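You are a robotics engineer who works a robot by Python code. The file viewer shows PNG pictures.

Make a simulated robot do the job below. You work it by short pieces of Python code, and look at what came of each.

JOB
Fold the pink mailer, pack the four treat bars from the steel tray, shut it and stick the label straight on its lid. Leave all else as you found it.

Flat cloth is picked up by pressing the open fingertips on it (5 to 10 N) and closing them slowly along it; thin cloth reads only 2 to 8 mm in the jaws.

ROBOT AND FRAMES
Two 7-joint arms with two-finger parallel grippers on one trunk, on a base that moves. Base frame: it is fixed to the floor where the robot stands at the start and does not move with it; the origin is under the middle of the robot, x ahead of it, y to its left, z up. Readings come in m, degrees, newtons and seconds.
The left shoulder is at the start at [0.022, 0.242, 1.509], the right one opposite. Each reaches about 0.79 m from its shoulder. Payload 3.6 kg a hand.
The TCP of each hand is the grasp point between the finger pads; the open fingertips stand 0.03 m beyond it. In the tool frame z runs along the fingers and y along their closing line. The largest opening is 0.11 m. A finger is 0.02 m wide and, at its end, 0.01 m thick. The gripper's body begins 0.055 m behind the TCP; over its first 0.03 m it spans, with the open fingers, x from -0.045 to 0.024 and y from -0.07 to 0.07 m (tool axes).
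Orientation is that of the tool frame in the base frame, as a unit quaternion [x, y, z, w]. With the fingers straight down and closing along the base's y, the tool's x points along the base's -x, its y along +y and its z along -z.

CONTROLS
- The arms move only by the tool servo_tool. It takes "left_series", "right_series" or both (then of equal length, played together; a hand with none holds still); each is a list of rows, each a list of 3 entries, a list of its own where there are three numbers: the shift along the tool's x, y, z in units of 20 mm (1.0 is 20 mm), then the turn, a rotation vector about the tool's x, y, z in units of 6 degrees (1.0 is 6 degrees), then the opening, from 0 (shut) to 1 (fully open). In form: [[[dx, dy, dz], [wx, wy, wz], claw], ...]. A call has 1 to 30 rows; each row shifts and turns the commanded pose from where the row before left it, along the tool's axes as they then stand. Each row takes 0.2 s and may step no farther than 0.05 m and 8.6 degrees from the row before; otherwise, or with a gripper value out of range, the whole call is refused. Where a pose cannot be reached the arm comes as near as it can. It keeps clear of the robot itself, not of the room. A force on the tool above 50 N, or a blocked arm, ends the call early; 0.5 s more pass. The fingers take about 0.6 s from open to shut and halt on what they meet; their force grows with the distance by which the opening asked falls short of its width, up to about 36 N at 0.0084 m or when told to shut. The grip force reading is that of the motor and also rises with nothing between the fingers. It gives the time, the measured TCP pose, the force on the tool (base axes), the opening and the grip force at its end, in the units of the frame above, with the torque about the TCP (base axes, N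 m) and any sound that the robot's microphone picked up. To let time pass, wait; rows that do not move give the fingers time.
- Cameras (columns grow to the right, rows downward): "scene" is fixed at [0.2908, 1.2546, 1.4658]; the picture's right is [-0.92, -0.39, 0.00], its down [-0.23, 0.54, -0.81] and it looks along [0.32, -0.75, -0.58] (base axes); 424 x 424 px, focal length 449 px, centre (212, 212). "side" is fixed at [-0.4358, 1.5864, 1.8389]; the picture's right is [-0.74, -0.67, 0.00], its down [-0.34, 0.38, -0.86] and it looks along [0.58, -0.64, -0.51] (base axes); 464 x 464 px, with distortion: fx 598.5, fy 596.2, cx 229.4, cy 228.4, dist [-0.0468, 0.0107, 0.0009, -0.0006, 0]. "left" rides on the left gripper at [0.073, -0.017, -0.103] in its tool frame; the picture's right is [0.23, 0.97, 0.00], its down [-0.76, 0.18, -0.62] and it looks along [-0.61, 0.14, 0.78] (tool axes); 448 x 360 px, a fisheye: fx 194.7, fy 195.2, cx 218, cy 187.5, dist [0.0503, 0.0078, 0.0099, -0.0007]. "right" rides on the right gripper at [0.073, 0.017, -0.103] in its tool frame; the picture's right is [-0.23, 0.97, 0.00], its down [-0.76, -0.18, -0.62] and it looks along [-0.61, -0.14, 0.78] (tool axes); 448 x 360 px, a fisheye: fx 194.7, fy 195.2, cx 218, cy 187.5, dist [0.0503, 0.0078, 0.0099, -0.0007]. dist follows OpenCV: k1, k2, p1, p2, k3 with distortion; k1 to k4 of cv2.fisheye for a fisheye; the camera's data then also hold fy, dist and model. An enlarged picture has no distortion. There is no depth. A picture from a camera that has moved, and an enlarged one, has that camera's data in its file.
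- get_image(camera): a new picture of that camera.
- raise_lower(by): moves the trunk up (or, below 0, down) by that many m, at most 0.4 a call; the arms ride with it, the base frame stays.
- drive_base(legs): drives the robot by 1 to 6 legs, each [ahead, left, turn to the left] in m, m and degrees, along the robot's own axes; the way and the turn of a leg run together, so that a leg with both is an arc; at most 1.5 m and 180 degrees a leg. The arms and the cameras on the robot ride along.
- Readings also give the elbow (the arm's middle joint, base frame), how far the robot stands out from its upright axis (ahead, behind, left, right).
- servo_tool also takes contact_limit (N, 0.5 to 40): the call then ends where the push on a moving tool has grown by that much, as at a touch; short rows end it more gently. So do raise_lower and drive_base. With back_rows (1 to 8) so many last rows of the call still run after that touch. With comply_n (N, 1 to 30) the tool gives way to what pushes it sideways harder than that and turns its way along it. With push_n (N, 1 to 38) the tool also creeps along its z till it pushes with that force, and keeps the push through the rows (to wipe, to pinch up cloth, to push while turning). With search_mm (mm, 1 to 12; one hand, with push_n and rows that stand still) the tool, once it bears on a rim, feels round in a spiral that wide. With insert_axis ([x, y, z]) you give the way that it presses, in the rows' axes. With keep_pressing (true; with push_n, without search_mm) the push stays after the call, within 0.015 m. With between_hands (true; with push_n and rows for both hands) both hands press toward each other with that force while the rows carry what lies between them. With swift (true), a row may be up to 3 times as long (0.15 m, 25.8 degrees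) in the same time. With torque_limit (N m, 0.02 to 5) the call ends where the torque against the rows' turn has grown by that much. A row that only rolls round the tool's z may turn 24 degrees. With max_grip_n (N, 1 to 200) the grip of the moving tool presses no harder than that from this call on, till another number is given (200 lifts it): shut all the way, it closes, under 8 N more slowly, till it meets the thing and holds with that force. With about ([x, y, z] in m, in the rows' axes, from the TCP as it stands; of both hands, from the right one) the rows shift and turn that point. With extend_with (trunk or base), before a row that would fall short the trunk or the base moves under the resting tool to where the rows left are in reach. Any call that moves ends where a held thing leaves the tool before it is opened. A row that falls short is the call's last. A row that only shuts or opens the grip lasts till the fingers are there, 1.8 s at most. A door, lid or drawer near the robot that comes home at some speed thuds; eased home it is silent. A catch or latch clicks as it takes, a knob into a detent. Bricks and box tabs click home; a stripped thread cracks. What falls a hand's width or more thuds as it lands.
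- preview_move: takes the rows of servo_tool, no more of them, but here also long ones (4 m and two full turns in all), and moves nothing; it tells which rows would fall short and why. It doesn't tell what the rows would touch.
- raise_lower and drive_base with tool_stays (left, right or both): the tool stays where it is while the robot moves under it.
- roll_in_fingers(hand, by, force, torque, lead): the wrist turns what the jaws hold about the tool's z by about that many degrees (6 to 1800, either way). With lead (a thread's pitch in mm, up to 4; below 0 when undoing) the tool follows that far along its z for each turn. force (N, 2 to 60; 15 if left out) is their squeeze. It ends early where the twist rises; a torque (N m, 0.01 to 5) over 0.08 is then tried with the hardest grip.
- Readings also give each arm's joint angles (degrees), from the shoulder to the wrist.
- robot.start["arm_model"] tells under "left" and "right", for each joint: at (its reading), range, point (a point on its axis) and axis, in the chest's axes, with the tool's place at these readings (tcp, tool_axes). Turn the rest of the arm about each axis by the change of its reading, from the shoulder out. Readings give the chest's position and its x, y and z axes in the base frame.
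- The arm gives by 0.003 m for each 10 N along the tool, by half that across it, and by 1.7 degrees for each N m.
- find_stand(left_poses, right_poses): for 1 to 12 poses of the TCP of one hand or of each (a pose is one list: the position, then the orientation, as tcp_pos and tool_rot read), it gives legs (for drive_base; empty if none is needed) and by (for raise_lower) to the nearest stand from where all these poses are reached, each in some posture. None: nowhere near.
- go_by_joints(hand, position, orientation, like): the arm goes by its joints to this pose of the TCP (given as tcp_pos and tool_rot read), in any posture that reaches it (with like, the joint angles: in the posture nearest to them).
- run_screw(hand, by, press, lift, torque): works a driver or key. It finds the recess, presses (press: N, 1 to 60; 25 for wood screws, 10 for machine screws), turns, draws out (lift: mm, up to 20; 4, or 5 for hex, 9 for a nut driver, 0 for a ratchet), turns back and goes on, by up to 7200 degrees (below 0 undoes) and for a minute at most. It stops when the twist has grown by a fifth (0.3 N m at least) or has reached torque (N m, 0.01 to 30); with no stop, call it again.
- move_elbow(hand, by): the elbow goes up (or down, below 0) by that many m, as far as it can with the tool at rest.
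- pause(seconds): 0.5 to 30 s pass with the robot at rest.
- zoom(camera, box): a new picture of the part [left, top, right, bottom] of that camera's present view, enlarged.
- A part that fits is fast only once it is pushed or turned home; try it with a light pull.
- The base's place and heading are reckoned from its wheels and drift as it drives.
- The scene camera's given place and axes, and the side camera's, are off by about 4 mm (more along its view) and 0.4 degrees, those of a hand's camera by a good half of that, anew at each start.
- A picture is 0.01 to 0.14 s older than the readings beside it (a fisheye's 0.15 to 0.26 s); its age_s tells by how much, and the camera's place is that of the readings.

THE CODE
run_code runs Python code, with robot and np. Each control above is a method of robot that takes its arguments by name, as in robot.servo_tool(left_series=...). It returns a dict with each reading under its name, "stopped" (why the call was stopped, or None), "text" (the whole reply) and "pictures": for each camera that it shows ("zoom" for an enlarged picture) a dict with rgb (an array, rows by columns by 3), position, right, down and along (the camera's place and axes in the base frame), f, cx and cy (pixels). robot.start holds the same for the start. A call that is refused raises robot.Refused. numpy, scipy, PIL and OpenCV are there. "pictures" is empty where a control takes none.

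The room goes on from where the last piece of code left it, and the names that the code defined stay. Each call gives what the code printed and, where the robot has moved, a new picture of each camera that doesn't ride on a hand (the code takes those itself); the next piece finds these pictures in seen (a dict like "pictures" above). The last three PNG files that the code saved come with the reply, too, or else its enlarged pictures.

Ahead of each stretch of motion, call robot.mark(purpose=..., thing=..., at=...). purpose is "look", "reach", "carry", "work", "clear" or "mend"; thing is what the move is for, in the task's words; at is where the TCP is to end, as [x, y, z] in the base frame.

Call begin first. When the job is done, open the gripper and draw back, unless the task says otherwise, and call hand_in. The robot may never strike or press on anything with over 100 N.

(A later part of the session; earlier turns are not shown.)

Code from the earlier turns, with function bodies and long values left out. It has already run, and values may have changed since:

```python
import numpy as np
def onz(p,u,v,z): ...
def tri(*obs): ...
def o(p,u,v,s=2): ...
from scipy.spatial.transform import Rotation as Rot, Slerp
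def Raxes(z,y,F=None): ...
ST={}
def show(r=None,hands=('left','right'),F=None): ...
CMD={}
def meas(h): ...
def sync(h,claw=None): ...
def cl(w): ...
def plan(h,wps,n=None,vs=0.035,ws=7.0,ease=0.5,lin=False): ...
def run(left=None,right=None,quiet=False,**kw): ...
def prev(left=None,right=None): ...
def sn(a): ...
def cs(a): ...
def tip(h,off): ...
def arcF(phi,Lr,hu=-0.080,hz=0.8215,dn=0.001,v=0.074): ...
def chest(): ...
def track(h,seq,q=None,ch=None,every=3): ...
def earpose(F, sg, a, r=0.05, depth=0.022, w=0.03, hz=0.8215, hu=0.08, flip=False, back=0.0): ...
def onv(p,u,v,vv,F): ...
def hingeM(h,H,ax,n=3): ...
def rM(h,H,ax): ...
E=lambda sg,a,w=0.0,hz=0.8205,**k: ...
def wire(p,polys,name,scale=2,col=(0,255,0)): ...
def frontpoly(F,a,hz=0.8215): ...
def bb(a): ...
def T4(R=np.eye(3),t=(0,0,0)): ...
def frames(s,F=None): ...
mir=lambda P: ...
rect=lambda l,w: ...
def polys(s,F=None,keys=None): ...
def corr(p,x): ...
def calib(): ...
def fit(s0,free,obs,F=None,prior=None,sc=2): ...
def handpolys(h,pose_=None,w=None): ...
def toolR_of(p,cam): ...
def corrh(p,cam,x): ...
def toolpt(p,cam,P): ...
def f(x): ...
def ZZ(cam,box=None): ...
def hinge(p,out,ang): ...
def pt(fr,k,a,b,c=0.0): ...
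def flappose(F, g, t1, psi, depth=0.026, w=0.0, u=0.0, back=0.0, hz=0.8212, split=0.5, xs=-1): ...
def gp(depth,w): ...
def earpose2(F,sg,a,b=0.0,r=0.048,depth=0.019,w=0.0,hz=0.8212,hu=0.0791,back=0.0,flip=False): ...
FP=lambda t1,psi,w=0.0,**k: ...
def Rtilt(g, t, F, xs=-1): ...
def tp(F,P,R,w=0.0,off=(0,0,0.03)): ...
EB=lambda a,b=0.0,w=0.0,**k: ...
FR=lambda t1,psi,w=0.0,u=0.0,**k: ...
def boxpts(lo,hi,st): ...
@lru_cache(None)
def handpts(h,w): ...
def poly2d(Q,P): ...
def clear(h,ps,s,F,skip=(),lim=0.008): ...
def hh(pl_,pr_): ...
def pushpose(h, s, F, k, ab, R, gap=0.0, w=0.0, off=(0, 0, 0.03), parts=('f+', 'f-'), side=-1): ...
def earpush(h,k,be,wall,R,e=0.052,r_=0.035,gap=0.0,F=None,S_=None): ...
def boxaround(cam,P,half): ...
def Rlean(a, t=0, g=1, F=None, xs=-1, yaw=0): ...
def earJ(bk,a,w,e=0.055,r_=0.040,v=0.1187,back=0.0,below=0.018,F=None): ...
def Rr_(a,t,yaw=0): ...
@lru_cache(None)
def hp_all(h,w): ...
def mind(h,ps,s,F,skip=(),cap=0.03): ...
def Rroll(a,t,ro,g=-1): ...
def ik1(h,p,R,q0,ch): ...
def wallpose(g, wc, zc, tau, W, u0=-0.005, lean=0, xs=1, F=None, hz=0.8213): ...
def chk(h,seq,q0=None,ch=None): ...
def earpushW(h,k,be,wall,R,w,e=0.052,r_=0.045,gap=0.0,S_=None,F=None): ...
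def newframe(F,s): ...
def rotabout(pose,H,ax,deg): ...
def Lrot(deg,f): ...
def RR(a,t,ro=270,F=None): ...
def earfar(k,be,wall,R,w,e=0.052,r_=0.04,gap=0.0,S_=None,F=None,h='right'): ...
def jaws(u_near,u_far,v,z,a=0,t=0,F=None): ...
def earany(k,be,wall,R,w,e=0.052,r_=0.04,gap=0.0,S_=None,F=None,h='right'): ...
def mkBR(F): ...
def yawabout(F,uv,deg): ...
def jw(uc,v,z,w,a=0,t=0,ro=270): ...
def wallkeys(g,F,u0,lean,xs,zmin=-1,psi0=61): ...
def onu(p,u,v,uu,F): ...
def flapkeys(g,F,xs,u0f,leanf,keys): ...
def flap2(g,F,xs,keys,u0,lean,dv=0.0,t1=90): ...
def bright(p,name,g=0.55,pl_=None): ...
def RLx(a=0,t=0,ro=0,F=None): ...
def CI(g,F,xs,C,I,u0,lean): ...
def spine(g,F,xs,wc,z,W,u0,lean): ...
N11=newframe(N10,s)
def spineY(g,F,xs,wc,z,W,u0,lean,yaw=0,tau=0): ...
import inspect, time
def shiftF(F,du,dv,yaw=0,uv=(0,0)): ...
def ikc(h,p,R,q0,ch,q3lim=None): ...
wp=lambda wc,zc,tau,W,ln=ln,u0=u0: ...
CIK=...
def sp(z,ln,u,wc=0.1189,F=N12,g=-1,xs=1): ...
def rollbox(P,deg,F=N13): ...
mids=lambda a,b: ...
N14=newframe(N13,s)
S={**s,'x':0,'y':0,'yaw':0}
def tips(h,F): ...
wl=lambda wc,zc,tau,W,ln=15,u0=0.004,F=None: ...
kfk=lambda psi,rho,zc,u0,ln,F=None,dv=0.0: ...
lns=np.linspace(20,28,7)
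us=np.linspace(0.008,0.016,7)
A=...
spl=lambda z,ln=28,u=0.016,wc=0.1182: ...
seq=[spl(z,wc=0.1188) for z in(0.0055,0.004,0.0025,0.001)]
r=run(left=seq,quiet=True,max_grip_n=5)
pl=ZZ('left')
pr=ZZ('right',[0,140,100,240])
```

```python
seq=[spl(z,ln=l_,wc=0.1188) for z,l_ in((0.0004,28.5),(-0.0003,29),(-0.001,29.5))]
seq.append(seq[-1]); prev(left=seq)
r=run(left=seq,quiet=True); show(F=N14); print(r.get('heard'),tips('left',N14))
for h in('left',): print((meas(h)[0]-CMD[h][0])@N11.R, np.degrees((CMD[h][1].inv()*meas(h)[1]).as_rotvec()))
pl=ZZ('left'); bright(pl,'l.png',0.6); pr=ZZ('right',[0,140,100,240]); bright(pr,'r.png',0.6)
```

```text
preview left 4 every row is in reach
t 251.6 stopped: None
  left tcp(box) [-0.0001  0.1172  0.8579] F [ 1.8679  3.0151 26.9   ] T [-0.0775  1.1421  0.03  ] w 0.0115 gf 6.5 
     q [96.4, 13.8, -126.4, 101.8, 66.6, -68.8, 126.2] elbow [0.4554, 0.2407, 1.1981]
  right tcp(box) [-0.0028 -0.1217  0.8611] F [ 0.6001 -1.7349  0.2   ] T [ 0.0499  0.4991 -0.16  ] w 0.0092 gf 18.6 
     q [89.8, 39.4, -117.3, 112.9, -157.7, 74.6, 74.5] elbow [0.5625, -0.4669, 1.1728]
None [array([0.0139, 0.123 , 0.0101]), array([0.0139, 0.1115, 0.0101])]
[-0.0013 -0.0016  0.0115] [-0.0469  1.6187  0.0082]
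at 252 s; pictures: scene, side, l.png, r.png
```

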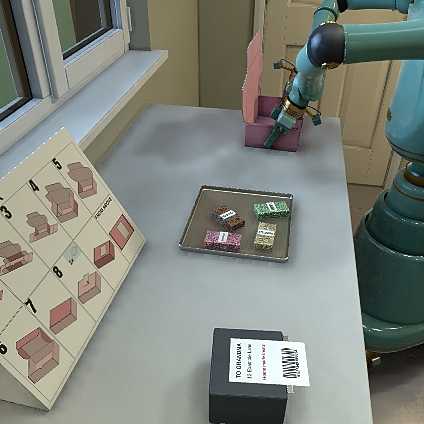

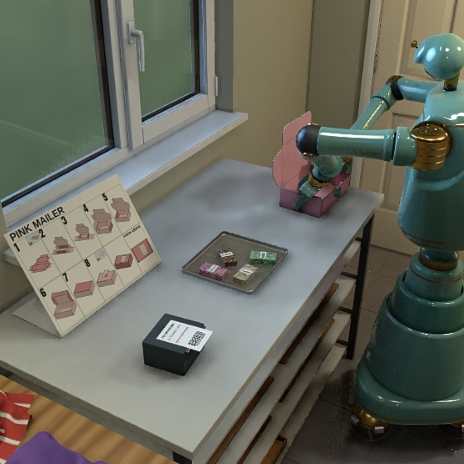

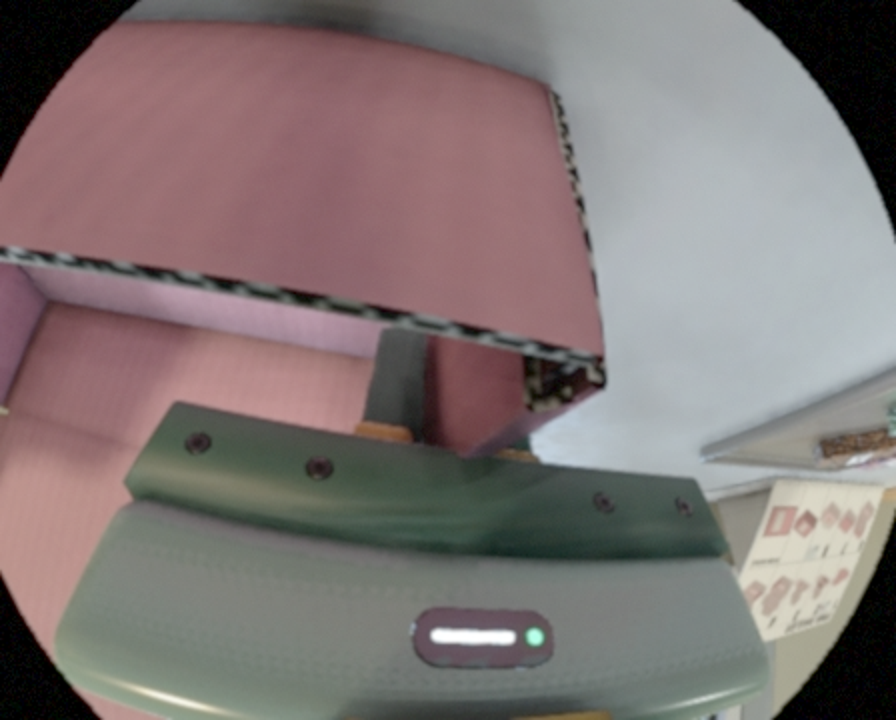

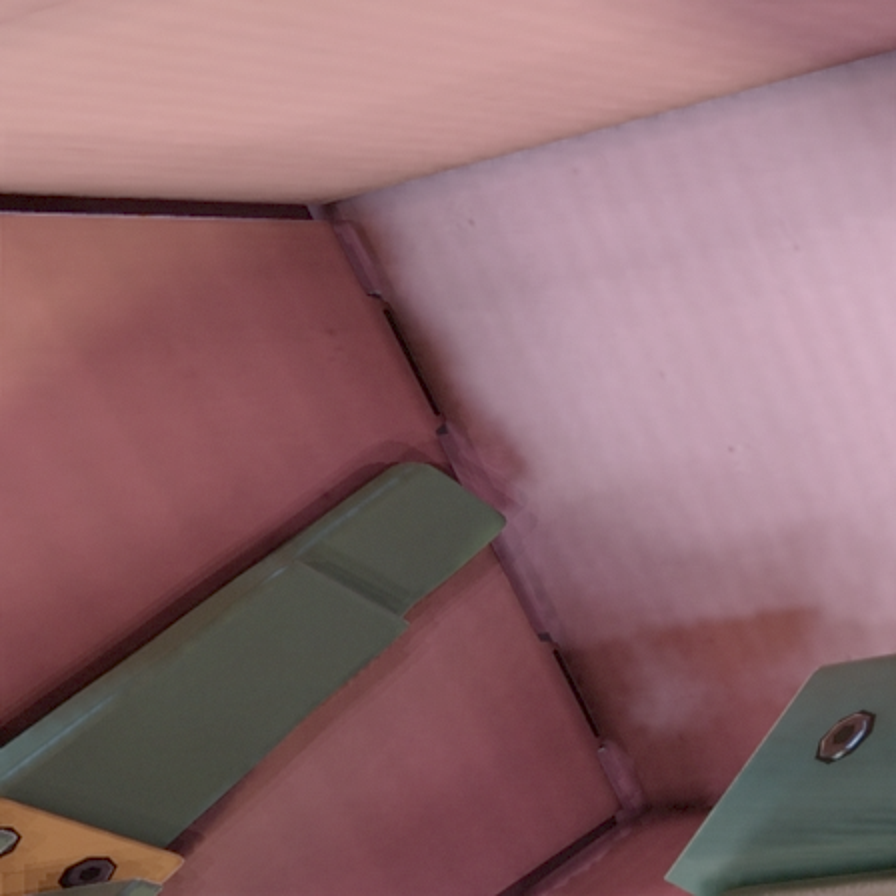

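```python
seq=[spl(z,ln=l_,wc=0.1185) for z,l_ in((-0.0022,29.7),(-0.0035,29.9),(-0.0048,30))]
seq.append(seq[-1])
r=run(left=seq,quiet=True); show(F=N14); print(r.get('heard'),tips('left',N14))
for h in('left',): print((meas(h)[0]-CMD[h][0])@N11.R, np.degrees((CMD[h][1].inv()*meas(h)[1]).as_rotvec()))
pl=ZZ('left'); bright(pl,'l.png',0.6); pr=ZZ('right',[0,140,100,240]); bright(pr,'r.png',0.6)
```

```text
t 252.5 stopped: None
  left tcp(box) [0.0001 0.1171 0.8575] F [ 3.7548  3.8925 34.9   ] T [-0.0097  1.516   0.04  ] w 0.0115 gf 6.7 
     q [94.8, 14.7, -124.8, 101.6, 65.8, -70.0, 125.7] elbow [0.4555, 0.2473, 1.1909]
  right tcp(box) [-0.0033 -0.1218  0.8609] F [ 1.6202 -2.8346  0.4   ] T [ 0.0239  0.5241 -0.21  ] w 0.0092 gf 18.7 
     q [89.5, 39.2, -117.4, 112.6, -157.8, 74.5, 74.5] elbow [0.5624, -0.4669, 1.171]
None [array([0.0142, 0.1228, 0.0098]), array([0.0143, 0.1113, 0.0098])]
[-0.0009 -0.0014  0.015 ] [ 0.0313  1.7739 -0.2594]
at 253 s; pictures: scene, side, l.png, r.png
```

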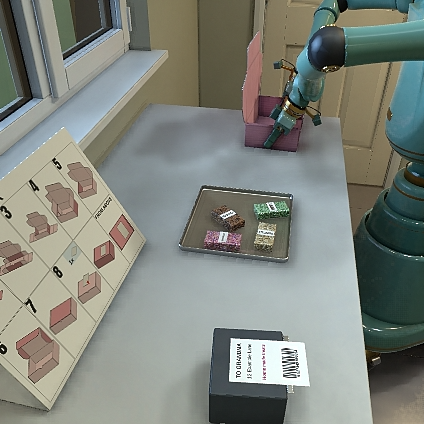

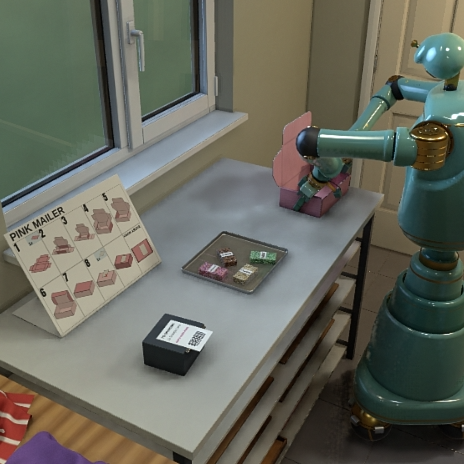

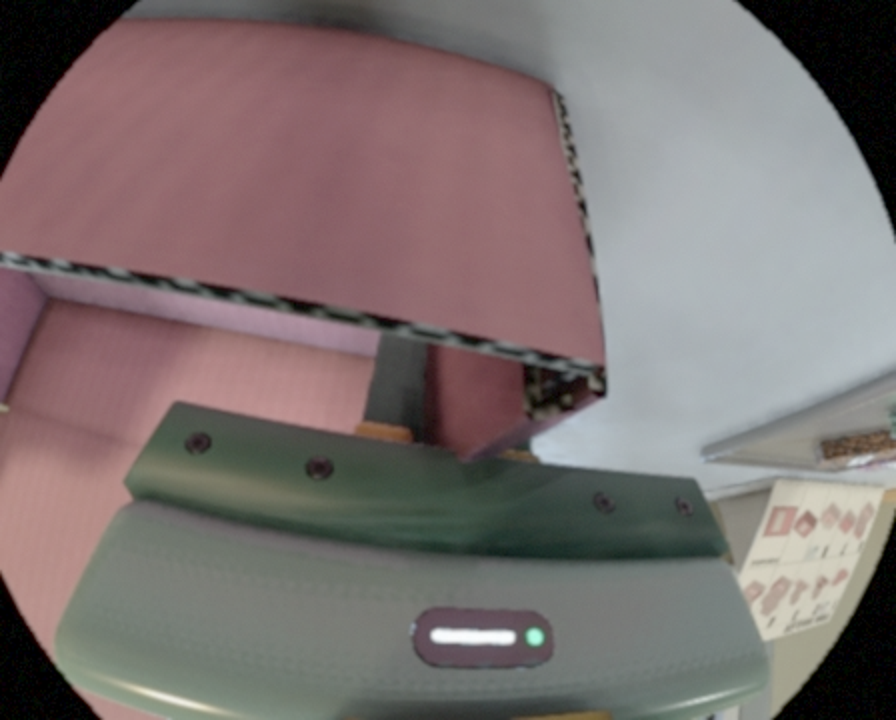

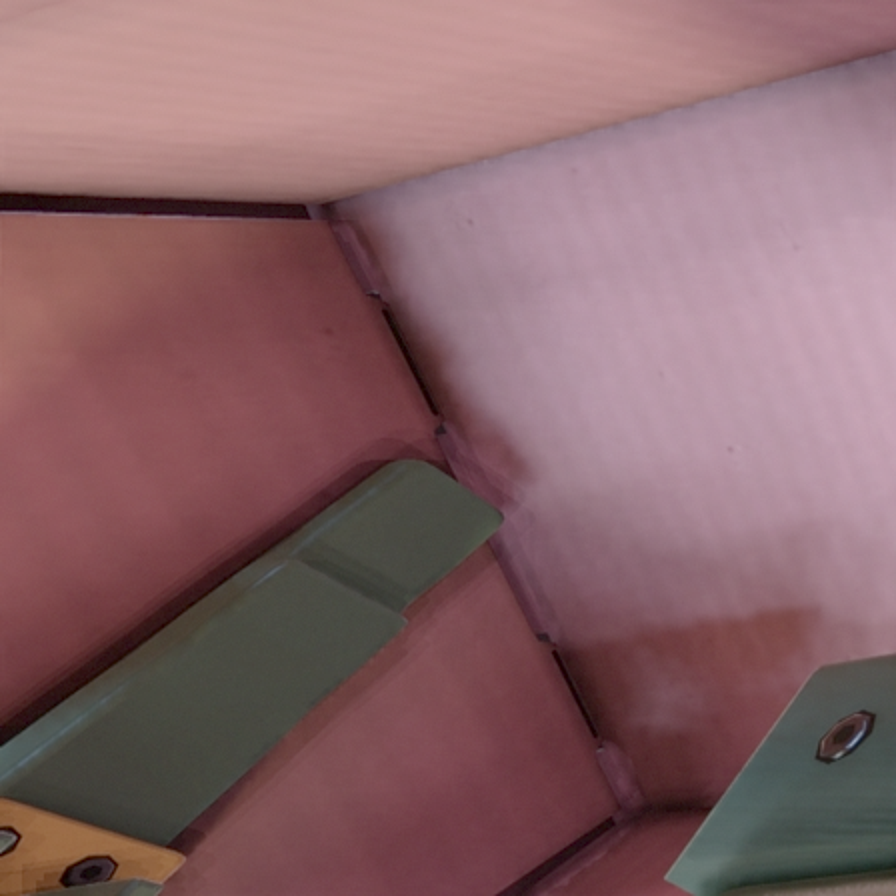

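```python
seq=[spl(z,ln=l_,wc=0.1185) for z,l_ in((-0.004,29.9),(-0.0032,29.8),(-0.0032,29.8),(-0.0032,29.8))]
r=run(left=seq,quiet=True,max_grip_n=22); show(F=N14); print(r.get('heard'),tips('left',N14))
for h in('left',): print((meas(h)[0]-CMD[h][0])@N11.R, np.degrees((CMD[h][1].inv()*meas(h)[1]).as_rotvec()))
pl=ZZ('left'); bright(pl,'l.png',0.6); pr=ZZ('right',[0,140,100,240]); bright(pr,'r.png',0.6)
```

```text
t 253.8 stopped: None
  left tcp(box) [-0.      0.1171  0.8574] F [ 1.6242  7.8359 31.9   ] T [-0.0963  1.2065  0.03  ] w 0.0106 gf 18.4 
     q [94.8, 14.7, -124.7, 101.6, 66.0, -70.1, 125.6] elbow [0.4555, 0.2473, 1.1909]
  right tcp(box) [-0.0033 -0.1218  0.8609] F [ 0.7704 -2.4772 -0.3   ] T [ 0.0034  0.4669 -0.21  ] w 0.0092 gf 17.7 
     q [89.6, 39.3, -117.4, 112.7, -157.7, 74.5, 74.5] elbow [0.5624, -0.4669, 1.171]
None [array([0.0141, 0.1224, 0.0097]), array([0.0142, 0.1118, 0.0097])]
[-0.0011 -0.0014  0.0133] [ 0.0318  1.5739 -0.2594]
at 254 s; pictures: scene, side, l.png, r.png
```

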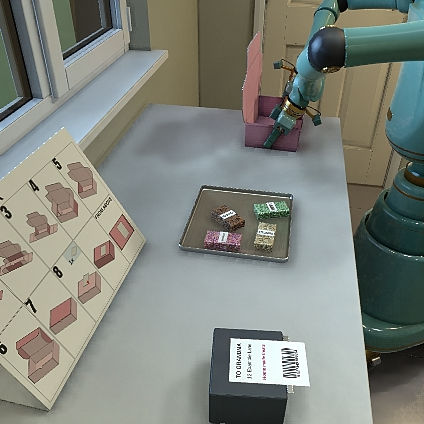

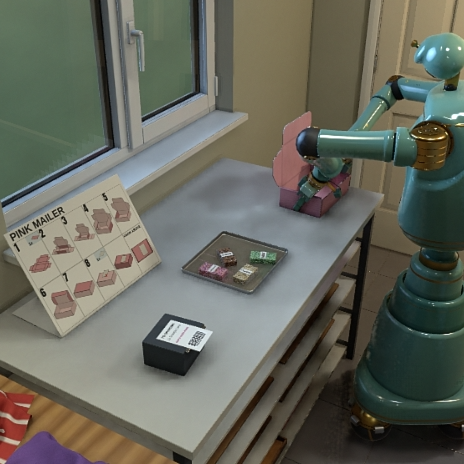

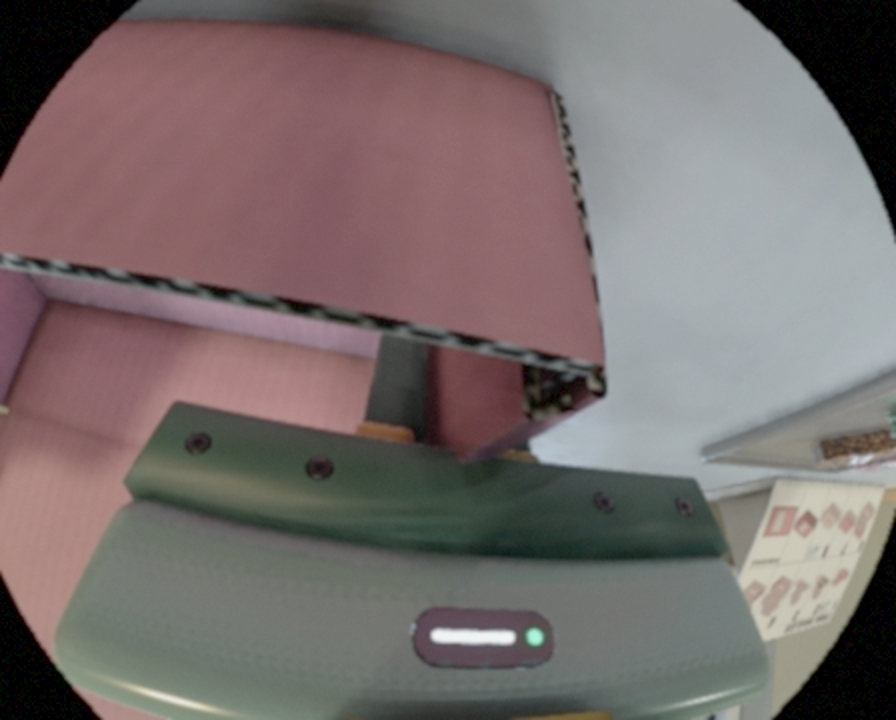

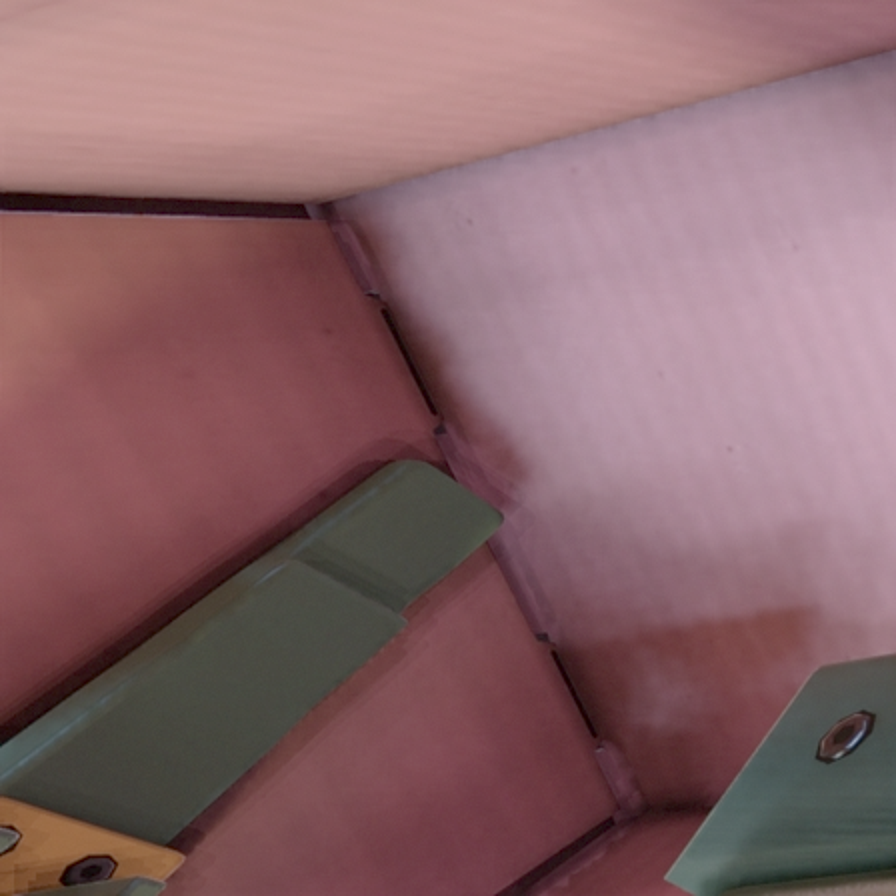

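```python
seq=[spl(z,ln=l_,wc=0.1192) for z,l_ in((-0.001,29.5),(0.0015,29.2),(0.0035,29),(0.0035,29),(0.0035,29))]
r=run(left=seq,quiet=True,max_grip_n=200); show(F=N14); print(r.get('heard'),tips('left',N14))
for h in('left',): print((meas(h)[0]-CMD[h][0])@N11.R, np.degrees((CMD[h][1].inv()*meas(h)[1]).as_rotvec()))
pl=ZZ('left'); bright(pl,'l.png',0.6); pr=ZZ('right',[20,165,90,235]); bright(pr,'r.png',0.6)
```

```text
t 254.9 stopped: None
  left tcp(box) [0.0005 0.118  0.8571] F [-1.2261  1.6452 13.9   ] T [-0.0862  0.6457 -0.05  ] w 0.0089 gf 35.8 
     q [94.9, 14.9, -124.8, 101.8, 66.1, -70.0, 125.1] elbow [0.4563, 0.2453, 1.1907]
  right tcp(box) [-0.0028 -0.1217  0.8609] F [-0.5271 -1.2256 -0.8   ] T [ 0.0257  0.4222 -0.12  ] w 0.0092 gf 18.2 
     q [89.6, 39.3, -117.4, 112.8, -157.8, 74.5, 74.5] elbow [0.5598, -0.4694, 1.1715]
None [array([0.0146, 0.1224, 0.0093]), array([0.0146, 0.1135, 0.0093])]
[-0.0009 -0.0012  0.0061] [0.0102 1.1138 0.229 ]
at 255 s; pictures: scene, side, l.png, r.png
```

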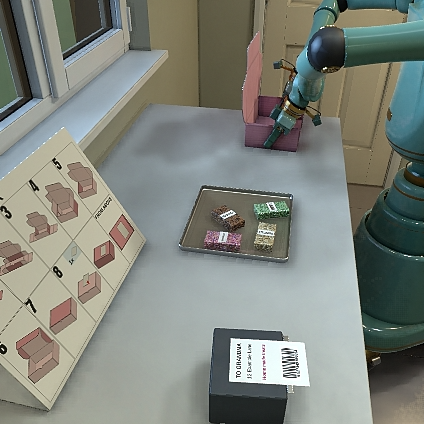

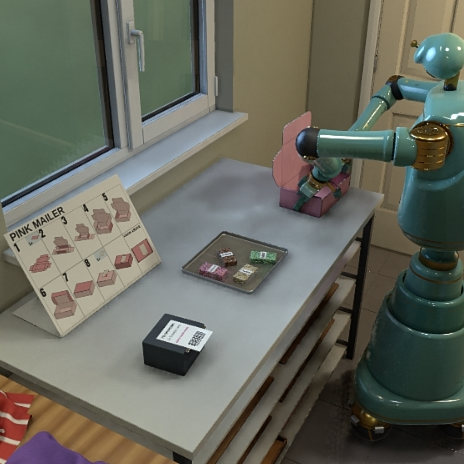

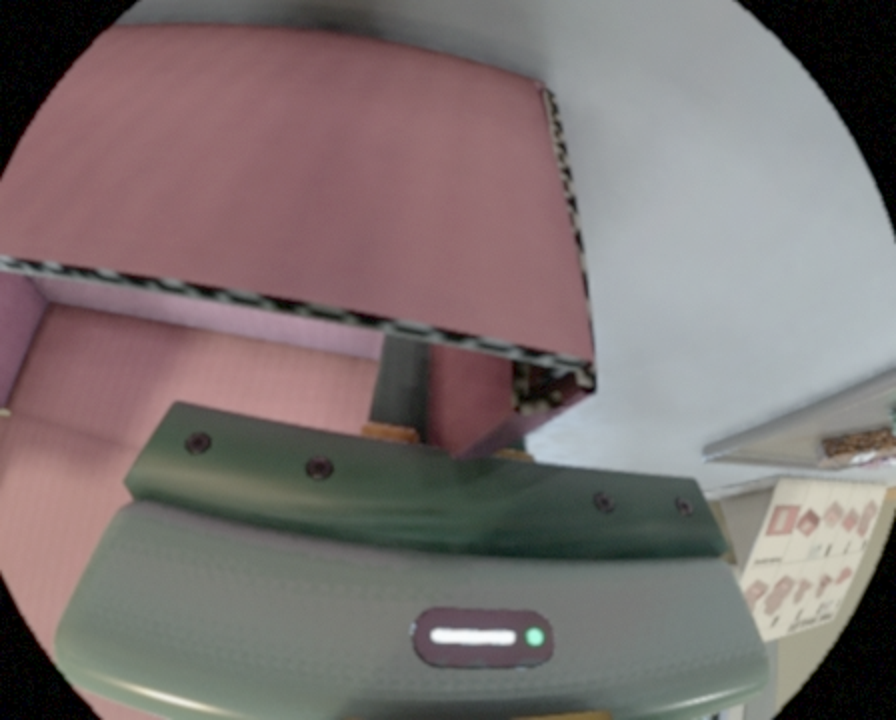

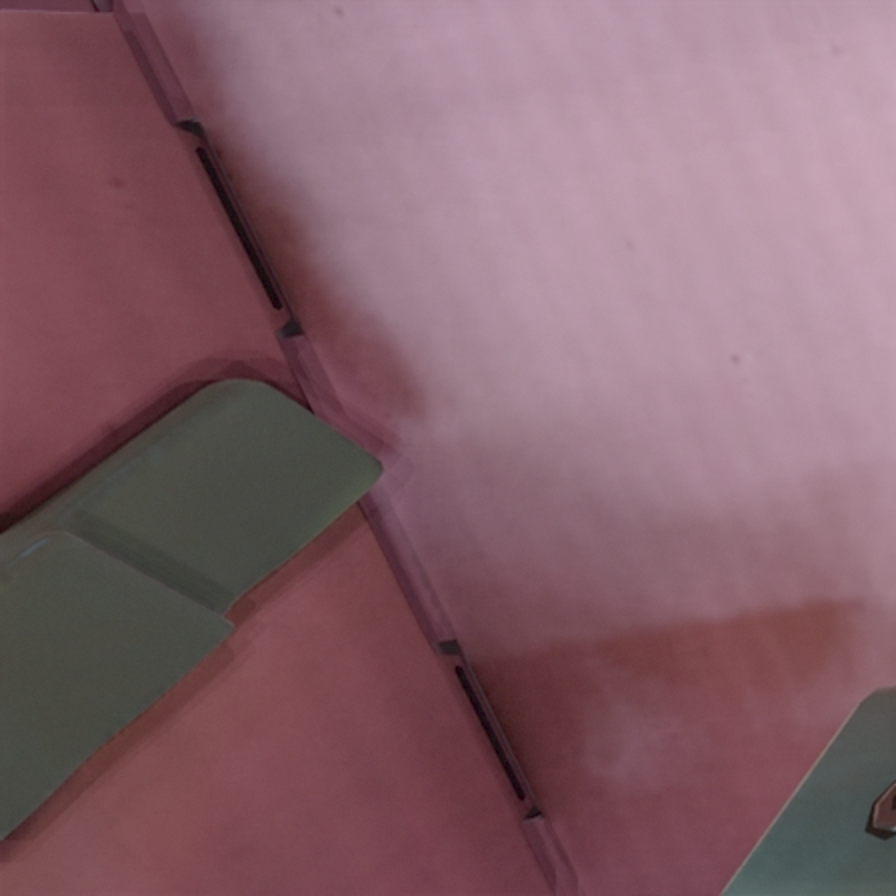

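```python
seq=[spl(z,ln=l_,wc=0.1205) for z,l_ in((0.0035,29),(0.003,29.1),(0.001,29.4),(-0.001,29.6),(-0.003,29.8),(-0.0045,30),(-0.0045,30))]
r=run(left=seq,quiet=True,max_grip_n=9); show(F=N14); print(r.get('heard'),tips('left',N14))
for h in('left',): print((meas(h)[0]-CMD[h][0])@N11.R, np.degrees((CMD[h][1].inv()*meas(h)[1]).as_rotvec()))
pl=ZZ('left'); bright(pl,'l.png',0.6); pr=ZZ('right',[20,165,90,235]); bright(pr,'r.png',0.6)
```

```text
t 256.4 stopped: None
  left tcp(box) [0.0006 0.1179 0.8568] F [ 3.8456  1.0304 33.1   ] T [0.1209 1.5635 0.02  ] w 0.0096 gf 12.1 
     q [94.6, 15.1, -124.6, 101.7, 65.7, -69.8, 125.0] elbow [0.4537, 0.2469, 1.189]
  right tcp(box) [-0.0031 -0.1218  0.861 ] F [ 1.4143 -2.2891 -0.3   ] T [ 0.049   0.3265 -0.15  ] w 0.0092 gf 18.2 
     q [89.6, 39.3, -117.4, 112.7, -157.8, 74.4, 74.5] elbow [0.5634, -0.4674, 1.1738]
click, click [array([0.0147, 0.1226, 0.009 ]), array([0.0146, 0.113 , 0.009 ])]
[-0.0004 -0.0026  0.014 ] [0.2031 2.1362 0.0596]
at 256 s; pictures: scene, side, l.png, r.png
```

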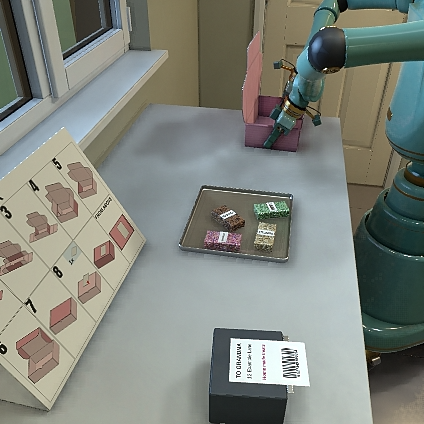

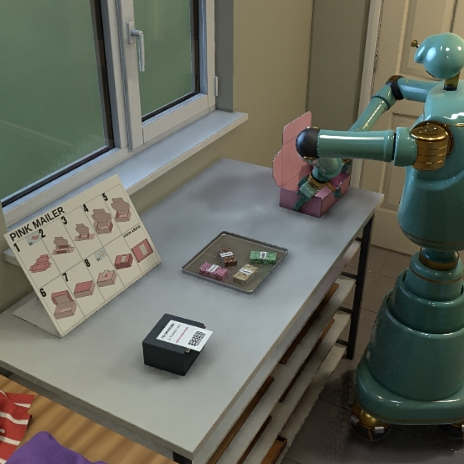

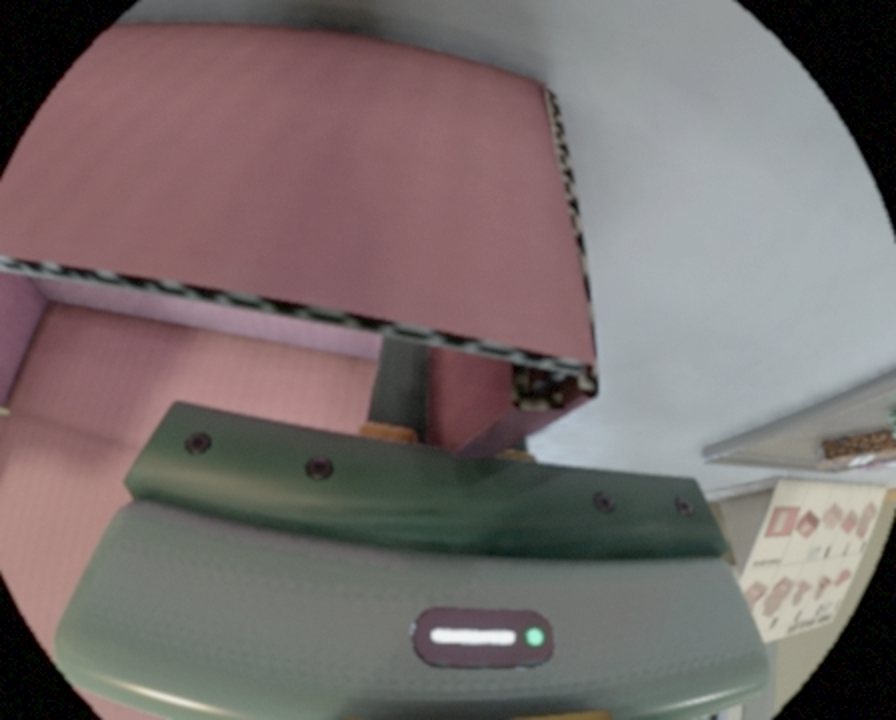

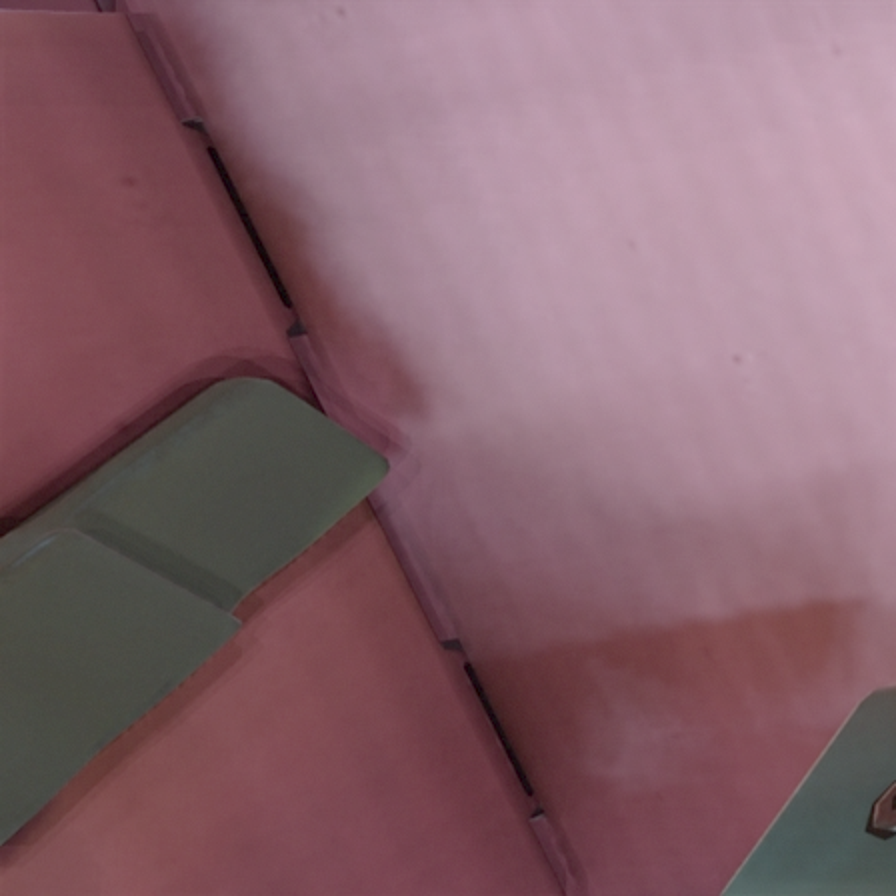

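```python
S.update(L1=90,L2=90,L3=90,eFL=90)
Tc=np.array([0.555,0.455,0.84])
ts=ZZ('scene',boxaround('scene',Tc,48)); td=ZZ('side',boxaround('side',Tc,42))
bright(ts,'a.png',0.85); bright(td,'b.png',0.85)
```

```text
at 256 s; pictures: a.png, b.png
```

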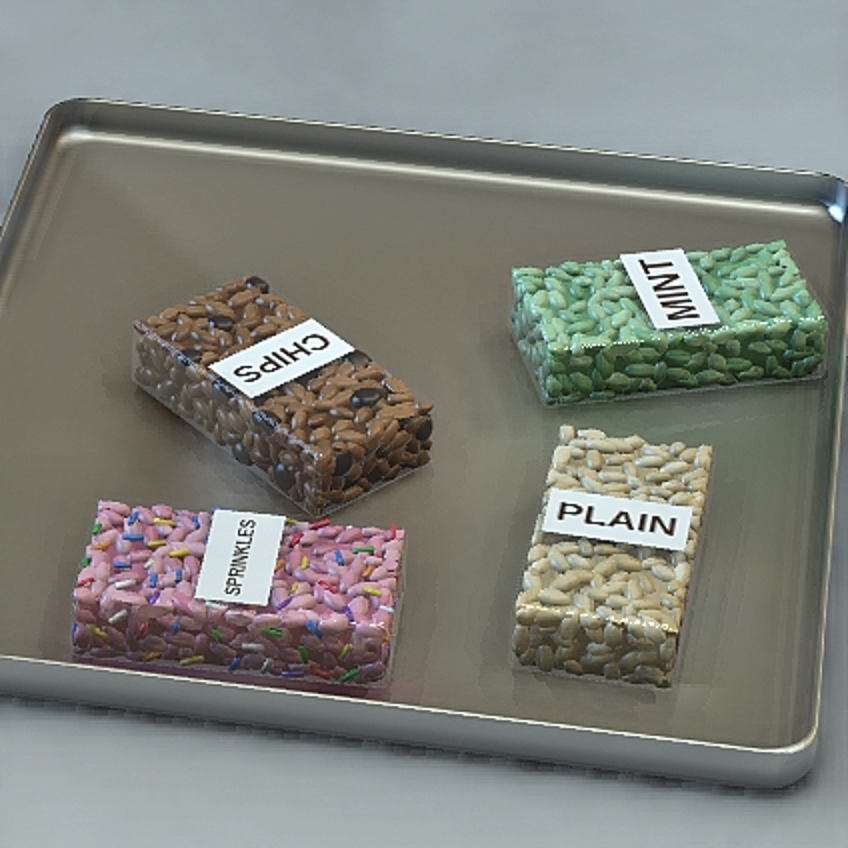

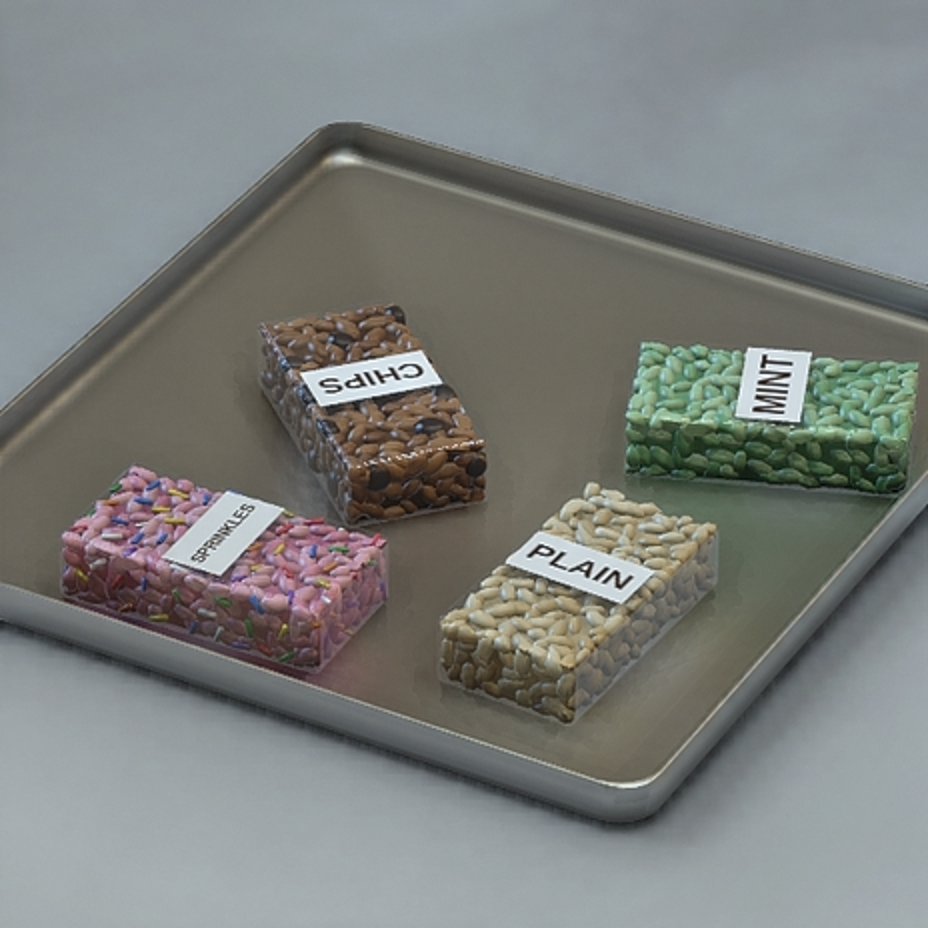

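```python
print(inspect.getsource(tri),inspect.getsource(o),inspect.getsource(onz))
band={'MINT':([(621,254),(682,249),(720,322),(657,329)],[(747,348),(812,351),(802,423),(735,417)]),
'CHIPS':([(208,367),(312,319),(355,348),(252,398)],[(302,374),(423,350),(444,383),(321,406)]),
'PLAIN':([(550,489),(692,507),(685,551),(542,532)],[(539,531),(655,570),(621,604),(505,563)]),
'SPRINKLES':([(214,510),(285,517),(269,605),(195,598)],[(227,490),(285,509),(220,577),(162,556)])}
corn={'MINT':[(511,268),(784,240),(828,316),(547,346)],'CHIPS':[(133,322),(254,275),(436,398),(320,452)],'PLAIN':[(560,427),(713,445),(680,630),(516,605)],'SPRINKLES':[(98,500),(406,528),(394,628),(73,594)]}
for k,(a,b) in band.items():
    print(k,[tri(o(ts,*x),o(td,*y)) for x,y in zip(a,b)])
```

```text
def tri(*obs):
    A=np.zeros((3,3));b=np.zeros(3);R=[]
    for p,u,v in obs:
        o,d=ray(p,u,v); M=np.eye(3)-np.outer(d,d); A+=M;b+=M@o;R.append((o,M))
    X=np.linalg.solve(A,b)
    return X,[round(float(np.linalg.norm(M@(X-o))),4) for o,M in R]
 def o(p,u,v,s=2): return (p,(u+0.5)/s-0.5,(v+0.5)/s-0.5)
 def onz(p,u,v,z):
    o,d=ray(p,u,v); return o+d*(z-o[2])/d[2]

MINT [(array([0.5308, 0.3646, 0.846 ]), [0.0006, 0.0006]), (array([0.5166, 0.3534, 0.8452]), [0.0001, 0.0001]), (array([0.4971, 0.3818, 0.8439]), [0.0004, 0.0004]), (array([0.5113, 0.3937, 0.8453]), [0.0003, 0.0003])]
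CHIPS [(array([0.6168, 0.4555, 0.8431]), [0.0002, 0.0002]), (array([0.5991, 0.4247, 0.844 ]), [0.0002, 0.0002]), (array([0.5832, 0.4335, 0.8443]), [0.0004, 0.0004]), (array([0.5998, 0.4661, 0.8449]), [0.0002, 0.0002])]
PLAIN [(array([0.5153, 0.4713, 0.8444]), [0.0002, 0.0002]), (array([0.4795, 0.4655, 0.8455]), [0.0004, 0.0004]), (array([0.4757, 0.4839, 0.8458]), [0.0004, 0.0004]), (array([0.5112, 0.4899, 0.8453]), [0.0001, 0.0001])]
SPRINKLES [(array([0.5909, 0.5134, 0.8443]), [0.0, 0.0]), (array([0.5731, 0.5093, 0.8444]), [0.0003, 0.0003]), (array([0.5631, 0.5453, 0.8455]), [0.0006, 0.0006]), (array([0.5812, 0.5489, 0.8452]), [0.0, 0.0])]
at 256 s; pictures: none, as the robot has not moved
```

```python
BAR={}
for k,(a,b) in band.items():
    Pb=np.array([(onz(*o(ts,*x),0.8448)+onz(*o(td,*y),0.8448))/2 for x,y in zip(a,b)]); Pc=np.array([onz(*o(ts,*x),0.8440) for x in corn[k]])
    c=Pb.mean(0); e=[Pc[1]-Pc[0]+Pc[2]-Pc[3],Pc[3]-Pc[0]+Pc[2]-Pc[1]]; e.sort(key=lambda x:-np.linalg.norm(x))
    ang=np.degrees(np.arctan2(e[0][1],e[0][0]))%180; a2=(np.degrees(np.arctan2(e[1][1],e[1][0]))+90)%180
    BAR[k]=(c,(ang*2+a2)/3 if abs(ang-a2)<20 else ang)
    print(k,c.round(4),Pc.mean(0).round(4),'L,W',[round(np.linalg.norm(x)/2,4) for x in e],'ang',round(ang,1),round(a2,1),'N14',N14.inv(c).round(3))
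# bottom edges for height
print([tri(o(ts,*x),o(td,*y)) for x,y in (((668,689),(572,723)),((511,661),(440,679)),((316,517),(352,528)),((548,408),(626,472)))])
rim=[onz(*o(ts,*x),0.838) for x in((65,98),(845,175),(805,752),(2,660))]; print(np.array(rim).round(3),[N14.inv(x).round(3) for x in rim]); print(tri(o(ts,68,99),o(td,343,122)),tri(o(ts,800,750),o(td,640,785)), N14.deg,N14.c)
```

```text
MINT [0.5141 0.3729 0.8448] [0.5144 0.3732 0.844 ] L,W [np.float64(0.0788), np.float64(0.0377)] ang 33.9 34.2 N14 [-0.042  0.468  0.845]
CHIPS [0.5991 0.4458 0.8448] [0.5989 0.4453 0.844 ] L,W [np.float64(0.0749), np.float64(0.0399)] ang 153.0 149.1 N14 [0.054 0.525 0.845]
PLAIN [0.4956 0.4771 0.8448] [0.4953 0.4773 0.844 ] L,W [np.float64(0.0763), np.float64(0.0402)] ang 100.6 101.1 N14 [-0.042  0.574  0.845]
SPRINKLES [0.577  0.5292 0.8448] [0.5765 0.5296 0.844 ] L,W [np.float64(0.0792), np.float64(0.0391)] ang 14.7 15.5 N14 [0.048 0.611 0.845]
[(array([0.4701, 0.5098, 0.8233]), [0.0, 0.0]), (array([0.5085, 0.5183, 0.8247]), [0.001, 0.001]), (array([0.5757, 0.4798, 0.8223]), [0.0004, 0.0004]), (array([0.5346, 0.4123, 0.8252]), [0.0002, 0.0002])]
[[0.711 0.34  0.838]
 [0.487 0.287 0.838]
 [0.429 0.536 0.838]
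 [0.618 0.582 0.838]] [array([0.146, 0.4  , 0.838]), array([-0.084,  0.388,  0.838]), array([-0.097,  0.644,  0.838]), array([0.098, 0.655, 0.838])]
(array([0.7132, 0.3334, 0.8332]), [0.0004, 0.0004]) (array([0.4322, 0.5274, 0.8312]), [0.0003, 0.0003]) 10.277870318080607 [ 0.6391 -0.0802  0.    ]
at 256 s; pictures: none, as the robot has not moved
```

```python
def Rbar(head,lean,F=None):
    # x=-u turned by head (deg, in N14) about z; leaning toward the robot about the closing axis
    F=F or N14
    R0=Raxes([0,0,-1],np.cross([0,0,-1],[-1,0,0]))
    return Rot.from_matrix(F.R)*Rot.from_euler('z',head,degrees=True)*Rot.from_euler('y',-lean,degrees=True)*R0
def tipat(P,R,w): return [np.array(P)-R.apply([0,0,0.03]),R,cl(w)]
GR={'MINT':(BAR['MINT'][1]-N14.deg,8,0.829),'PLAIN':(BAR['PLAIN'][1]-90-N14.deg,20,0.830),'CHIPS':(BAR['CHIPS'][1]-180-N14.deg,8,0.829),'SPRINKLES':(BAR['SPRINKLES'][1]-N14.deg,8,0.834)}
PL={'MINT':(-0.012,-0.06),'PLAIN':(0.052,0.0),'CHIPS':(-0.012,0.0),'SPRINKLES':(-0.012,0.06)}
q=ST['left_joint angles']
for k,(hd,ln,z) in GR.items():
    c=BAR[k][0]; a=tipat([c[0],c[1],z],Rbar(hd,ln),0.06); b=tipat(N14((*PL[k],z)),Rbar(0,ln),0.046); m=tipat(N14((-0.012,0.25,0.94)),Rbar(hd/2,ln),0.04)
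    print(k,round(hd,1),chk('left',[m,a,m,b],q0=q),clear('left',b,S,N14,lim=0.015))
def Rside(g,yaw,t,xs,F=None):
    # hand from side g pointing inward, turned by yaw toward the back, tilted down by t; x along xs*u
    F=F or N14
    z=np.array([sn(yaw)*cs(t),-g*cs(yaw)*cs(t),-sn(t)]); x=xs*np.array([cs(yaw),g*sn(yaw),0.])
    return Raxes(z,np.cross(z,x),F)
for h,g,xs in(('right',-1,1),('left',1,-1)):
    for t in(15,30):
        R=Rside(g,35,t,xs); mid=tipat(N14((0.03,g*0.17,0.95)),Slerp([0,1],Rot.concatenate([CMD[h][1],R]))(0.5),0)
        print(h,t,chk(h,[mid]+[tipat(N14(P),R,0) for P in((0.11,g*0.175,0.975),(0.04,g*0.105,0.975),(0.0,g*0.105,0.915))]))
```

```text
MINT 23.7 [([110, 39, -118, 110, 107, -79, 102], 0.0, 29), ([98, 65, -125, 99, 93, -62, 78], 0.0, 22), ([112, 38, -121, 110, 108, -76, 101], 0.0, 26), ([90, -16, -117, 62, 108, -74, 100], 0.0, 7)] [('f+', 'table', 7.6), ('f+', 'base', 5.1), ('f-', 'table', 7.6), ('f-', 'base', 5.1)]
PLAIN 0.5 [([113, 42, -124, 120, 87, -70, 102], 0.0, 23), ([100, 78, -128, 91, 94, -41, 26], 0.0, 19), ([113, 42, -124, 120, 87, -70, 102], 0.0, 23), ([91, -6, -118, 69, 90, -68, 104], 0.0, 17)] [('f+', 'table', 6.6), ('f+', 'base', 4.1), ('f-', 'table', 6.6), ('f-', 'base', 4.1)]
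CHIPS -38.6 [([106, 43, -113, 110, 107, -79, 67], 0.0, 34), ([82, 53, -99, 57, 119, -71, -19], 0.0, 45), ([103, 44, -109, 110, 107, -82, 68], 0.0, 34), ([88, -3, -112, 76, 100, -78, 104], 0.0, 20)] [('f+', 'table', 7.6), ('f+', 'base', 5.1), ('f-', 'table', 7.6), ('f-', 'base', 5.1)]
SPRINKLES 4.7 [([109, 41, -117, 110, 107, -78, 92], 0.0, 30), ([82, 53, -103, 45, 121, -69, 11], 0.0, 43), ([105, 42, -112, 110, 106, -82, 93], 0.0, 34), ([90, 8, -112, 87, 97, -77, 104], 0.0, 31)] [('f+', 'table', 12.6), ('f+', 'base', 10.1), ('f-', 'table', 12.6), ('f-', 'base', 10.1)]
right 15 [([91, 71, -104, 117, -116, 35, 62], 0.0, 27), ([39, 57, -43, 91, -57, 36, 6], 0.0, 53), ([42, 64, -59, 112, -60, 11, 25], 0.0, 32), ([20, 60, -44, 112, -57, 13, 9], 0.0, 32)]
right 30 [([93, 67, -103, 118, -121, 47, 64], 0.0, 26), ([66, 64, -73, 95, -70, 34, 31], 0.0, 49), ([58, 65, -69, 116, -109, 27, 73], 0.0, 28), ([46, 66, -68, 118, -120, 19, 80], 0.0, 26)]
left 15 [([98, 49, -114, 116, 57, -34, 113], 0.0, 28), ([90, 47, -115, 91, 44, 20, 116], 0.0, 32), ([102, 39, -134, 110, 104, 32, 56], 0.0, 13), ([92, 39, -135, 110, 100, 40, 47], 0.0, 12)]
left 30 [([102, 45, -115, 116, 68, -43, 113], 0.0, 28), ([76, 48, -85, 94, 108, -27, 68], 0.0, 50), ([62, 46, -71, 112, 67, -37, 108], 0.0, 32), ([49, 47, -70, 114, 54, -33, 110], 0.0, 30)]
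at 256 s; pictures: none, as the robot has not moved
```

```python
pm,Rm=meas('left'); L0=[pm+[0,0,0.001],Rm,0.0]; L1=[L0[0],Rm,cl(0.04)]
k='MINT'; hd,ln,z=GR[k]; c=BAR[k][0]; Rg=Rbar(hd,ln)
pre=tipat([c[0],c[1],z+0.05],Rg,0.062)
save=CMD['left']; CMD['left']=L1
w1=tipat(N14((-0.005,0.119,0.872)),Rbar(0,25),0.042); w2=tipat(N14((-0.018,0.135,0.922)),Rbar(2,20),0.05); w3=tipat(N14((-0.035,0.30,0.935)),Rbar(12,13),0.062)
w4=tipat(np.array([c[0],c[1],z+0.075])-N14.R@[0,0.025,0],Rg,0.062)
sL=[L0,L1]+plan('left',[w1,w2,w3,w4,pre],vs=0.034,ws=6); CMD['left']=save
pr_,Rr_m=CMD['right'][:2]; R1_=[pr_,Rr_m,cl(0.04)]
Rp=Rside(-1,35,40,1); park=tipat(N14((0.116,-0.182,0.975)),Rp,0.0)
sl_=Slerp([0,1],Rot.concatenate([Rr_m,Rp]))
save=CMD['right']; CMD['right']=R1_
x1=tipat(N14((-0.005,-0.121,0.875)),Rr_m,0.042); x2=tipat(N14((-0.015,-0.135,0.922)),sl_(0.12),0.04); x3=tipat(N14((0.02,-0.205,0.955)),sl_(0.6),0.015); x4=tipat(N14((0.085,-0.212,0.972)),sl_(0.95),0.0)
sR=[list(save)]*5+[R1_]+plan('right',[x1,x2,x3,x4,park],vs=0.028,ws=6); CMD['right']=save
print(len(sL),len(sR))
print([(round(mind('left',P,S,N14)[0]*1000),mind('left',P,S,N14)[1]) for P in sL[1:12]])
print([(round(mind('right',P,S,N14)[0]*1000),mind('right',P,S,N14)[1]) for P in sR[5:]])
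prev(left=sL,right=sR); print(chk('right',sR[5::3]))
```

```text
19 22
[(5, 'L2'), (14, 'L1'), (16, 'L1'), (15, 'L3'), (20, 'L2'), (28, 'L2'), (30, None), (30, None), (30, None), (30, None), (30, None)]
[(9, 'base'), (14, 'R3'), (14, 'R3'), (13, 'R3'), (14, 'R2'), (29, 'R2'), (30, None), (30, None), (30, None), (30, None), (30, None), (30, None), (30, None), (27, 'dR'), (24, 'dR'), (17, 'dR'), (18, 'dR')]
preview left 19 every row is in reach
preview right 22 every row is in reach
[([89, 39, -117, 113, -158, 74, 74], 0.0, 6), ([96, 43, -116, 121, -155, 79, 73], 0.0, 9), ([99, 58, -111, 128, -144, 70, 71], 0.0, 16), ([96, 72, -105, 119, -118, 51, 59], 0.0, 25), ([89, 71, -97, 105, -89, 41, 45], 0.0, 39), ([84, 65, -91, 95, -77, 40, 39], 0.0, 49)]
at 256 s; pictures: scene, side
```

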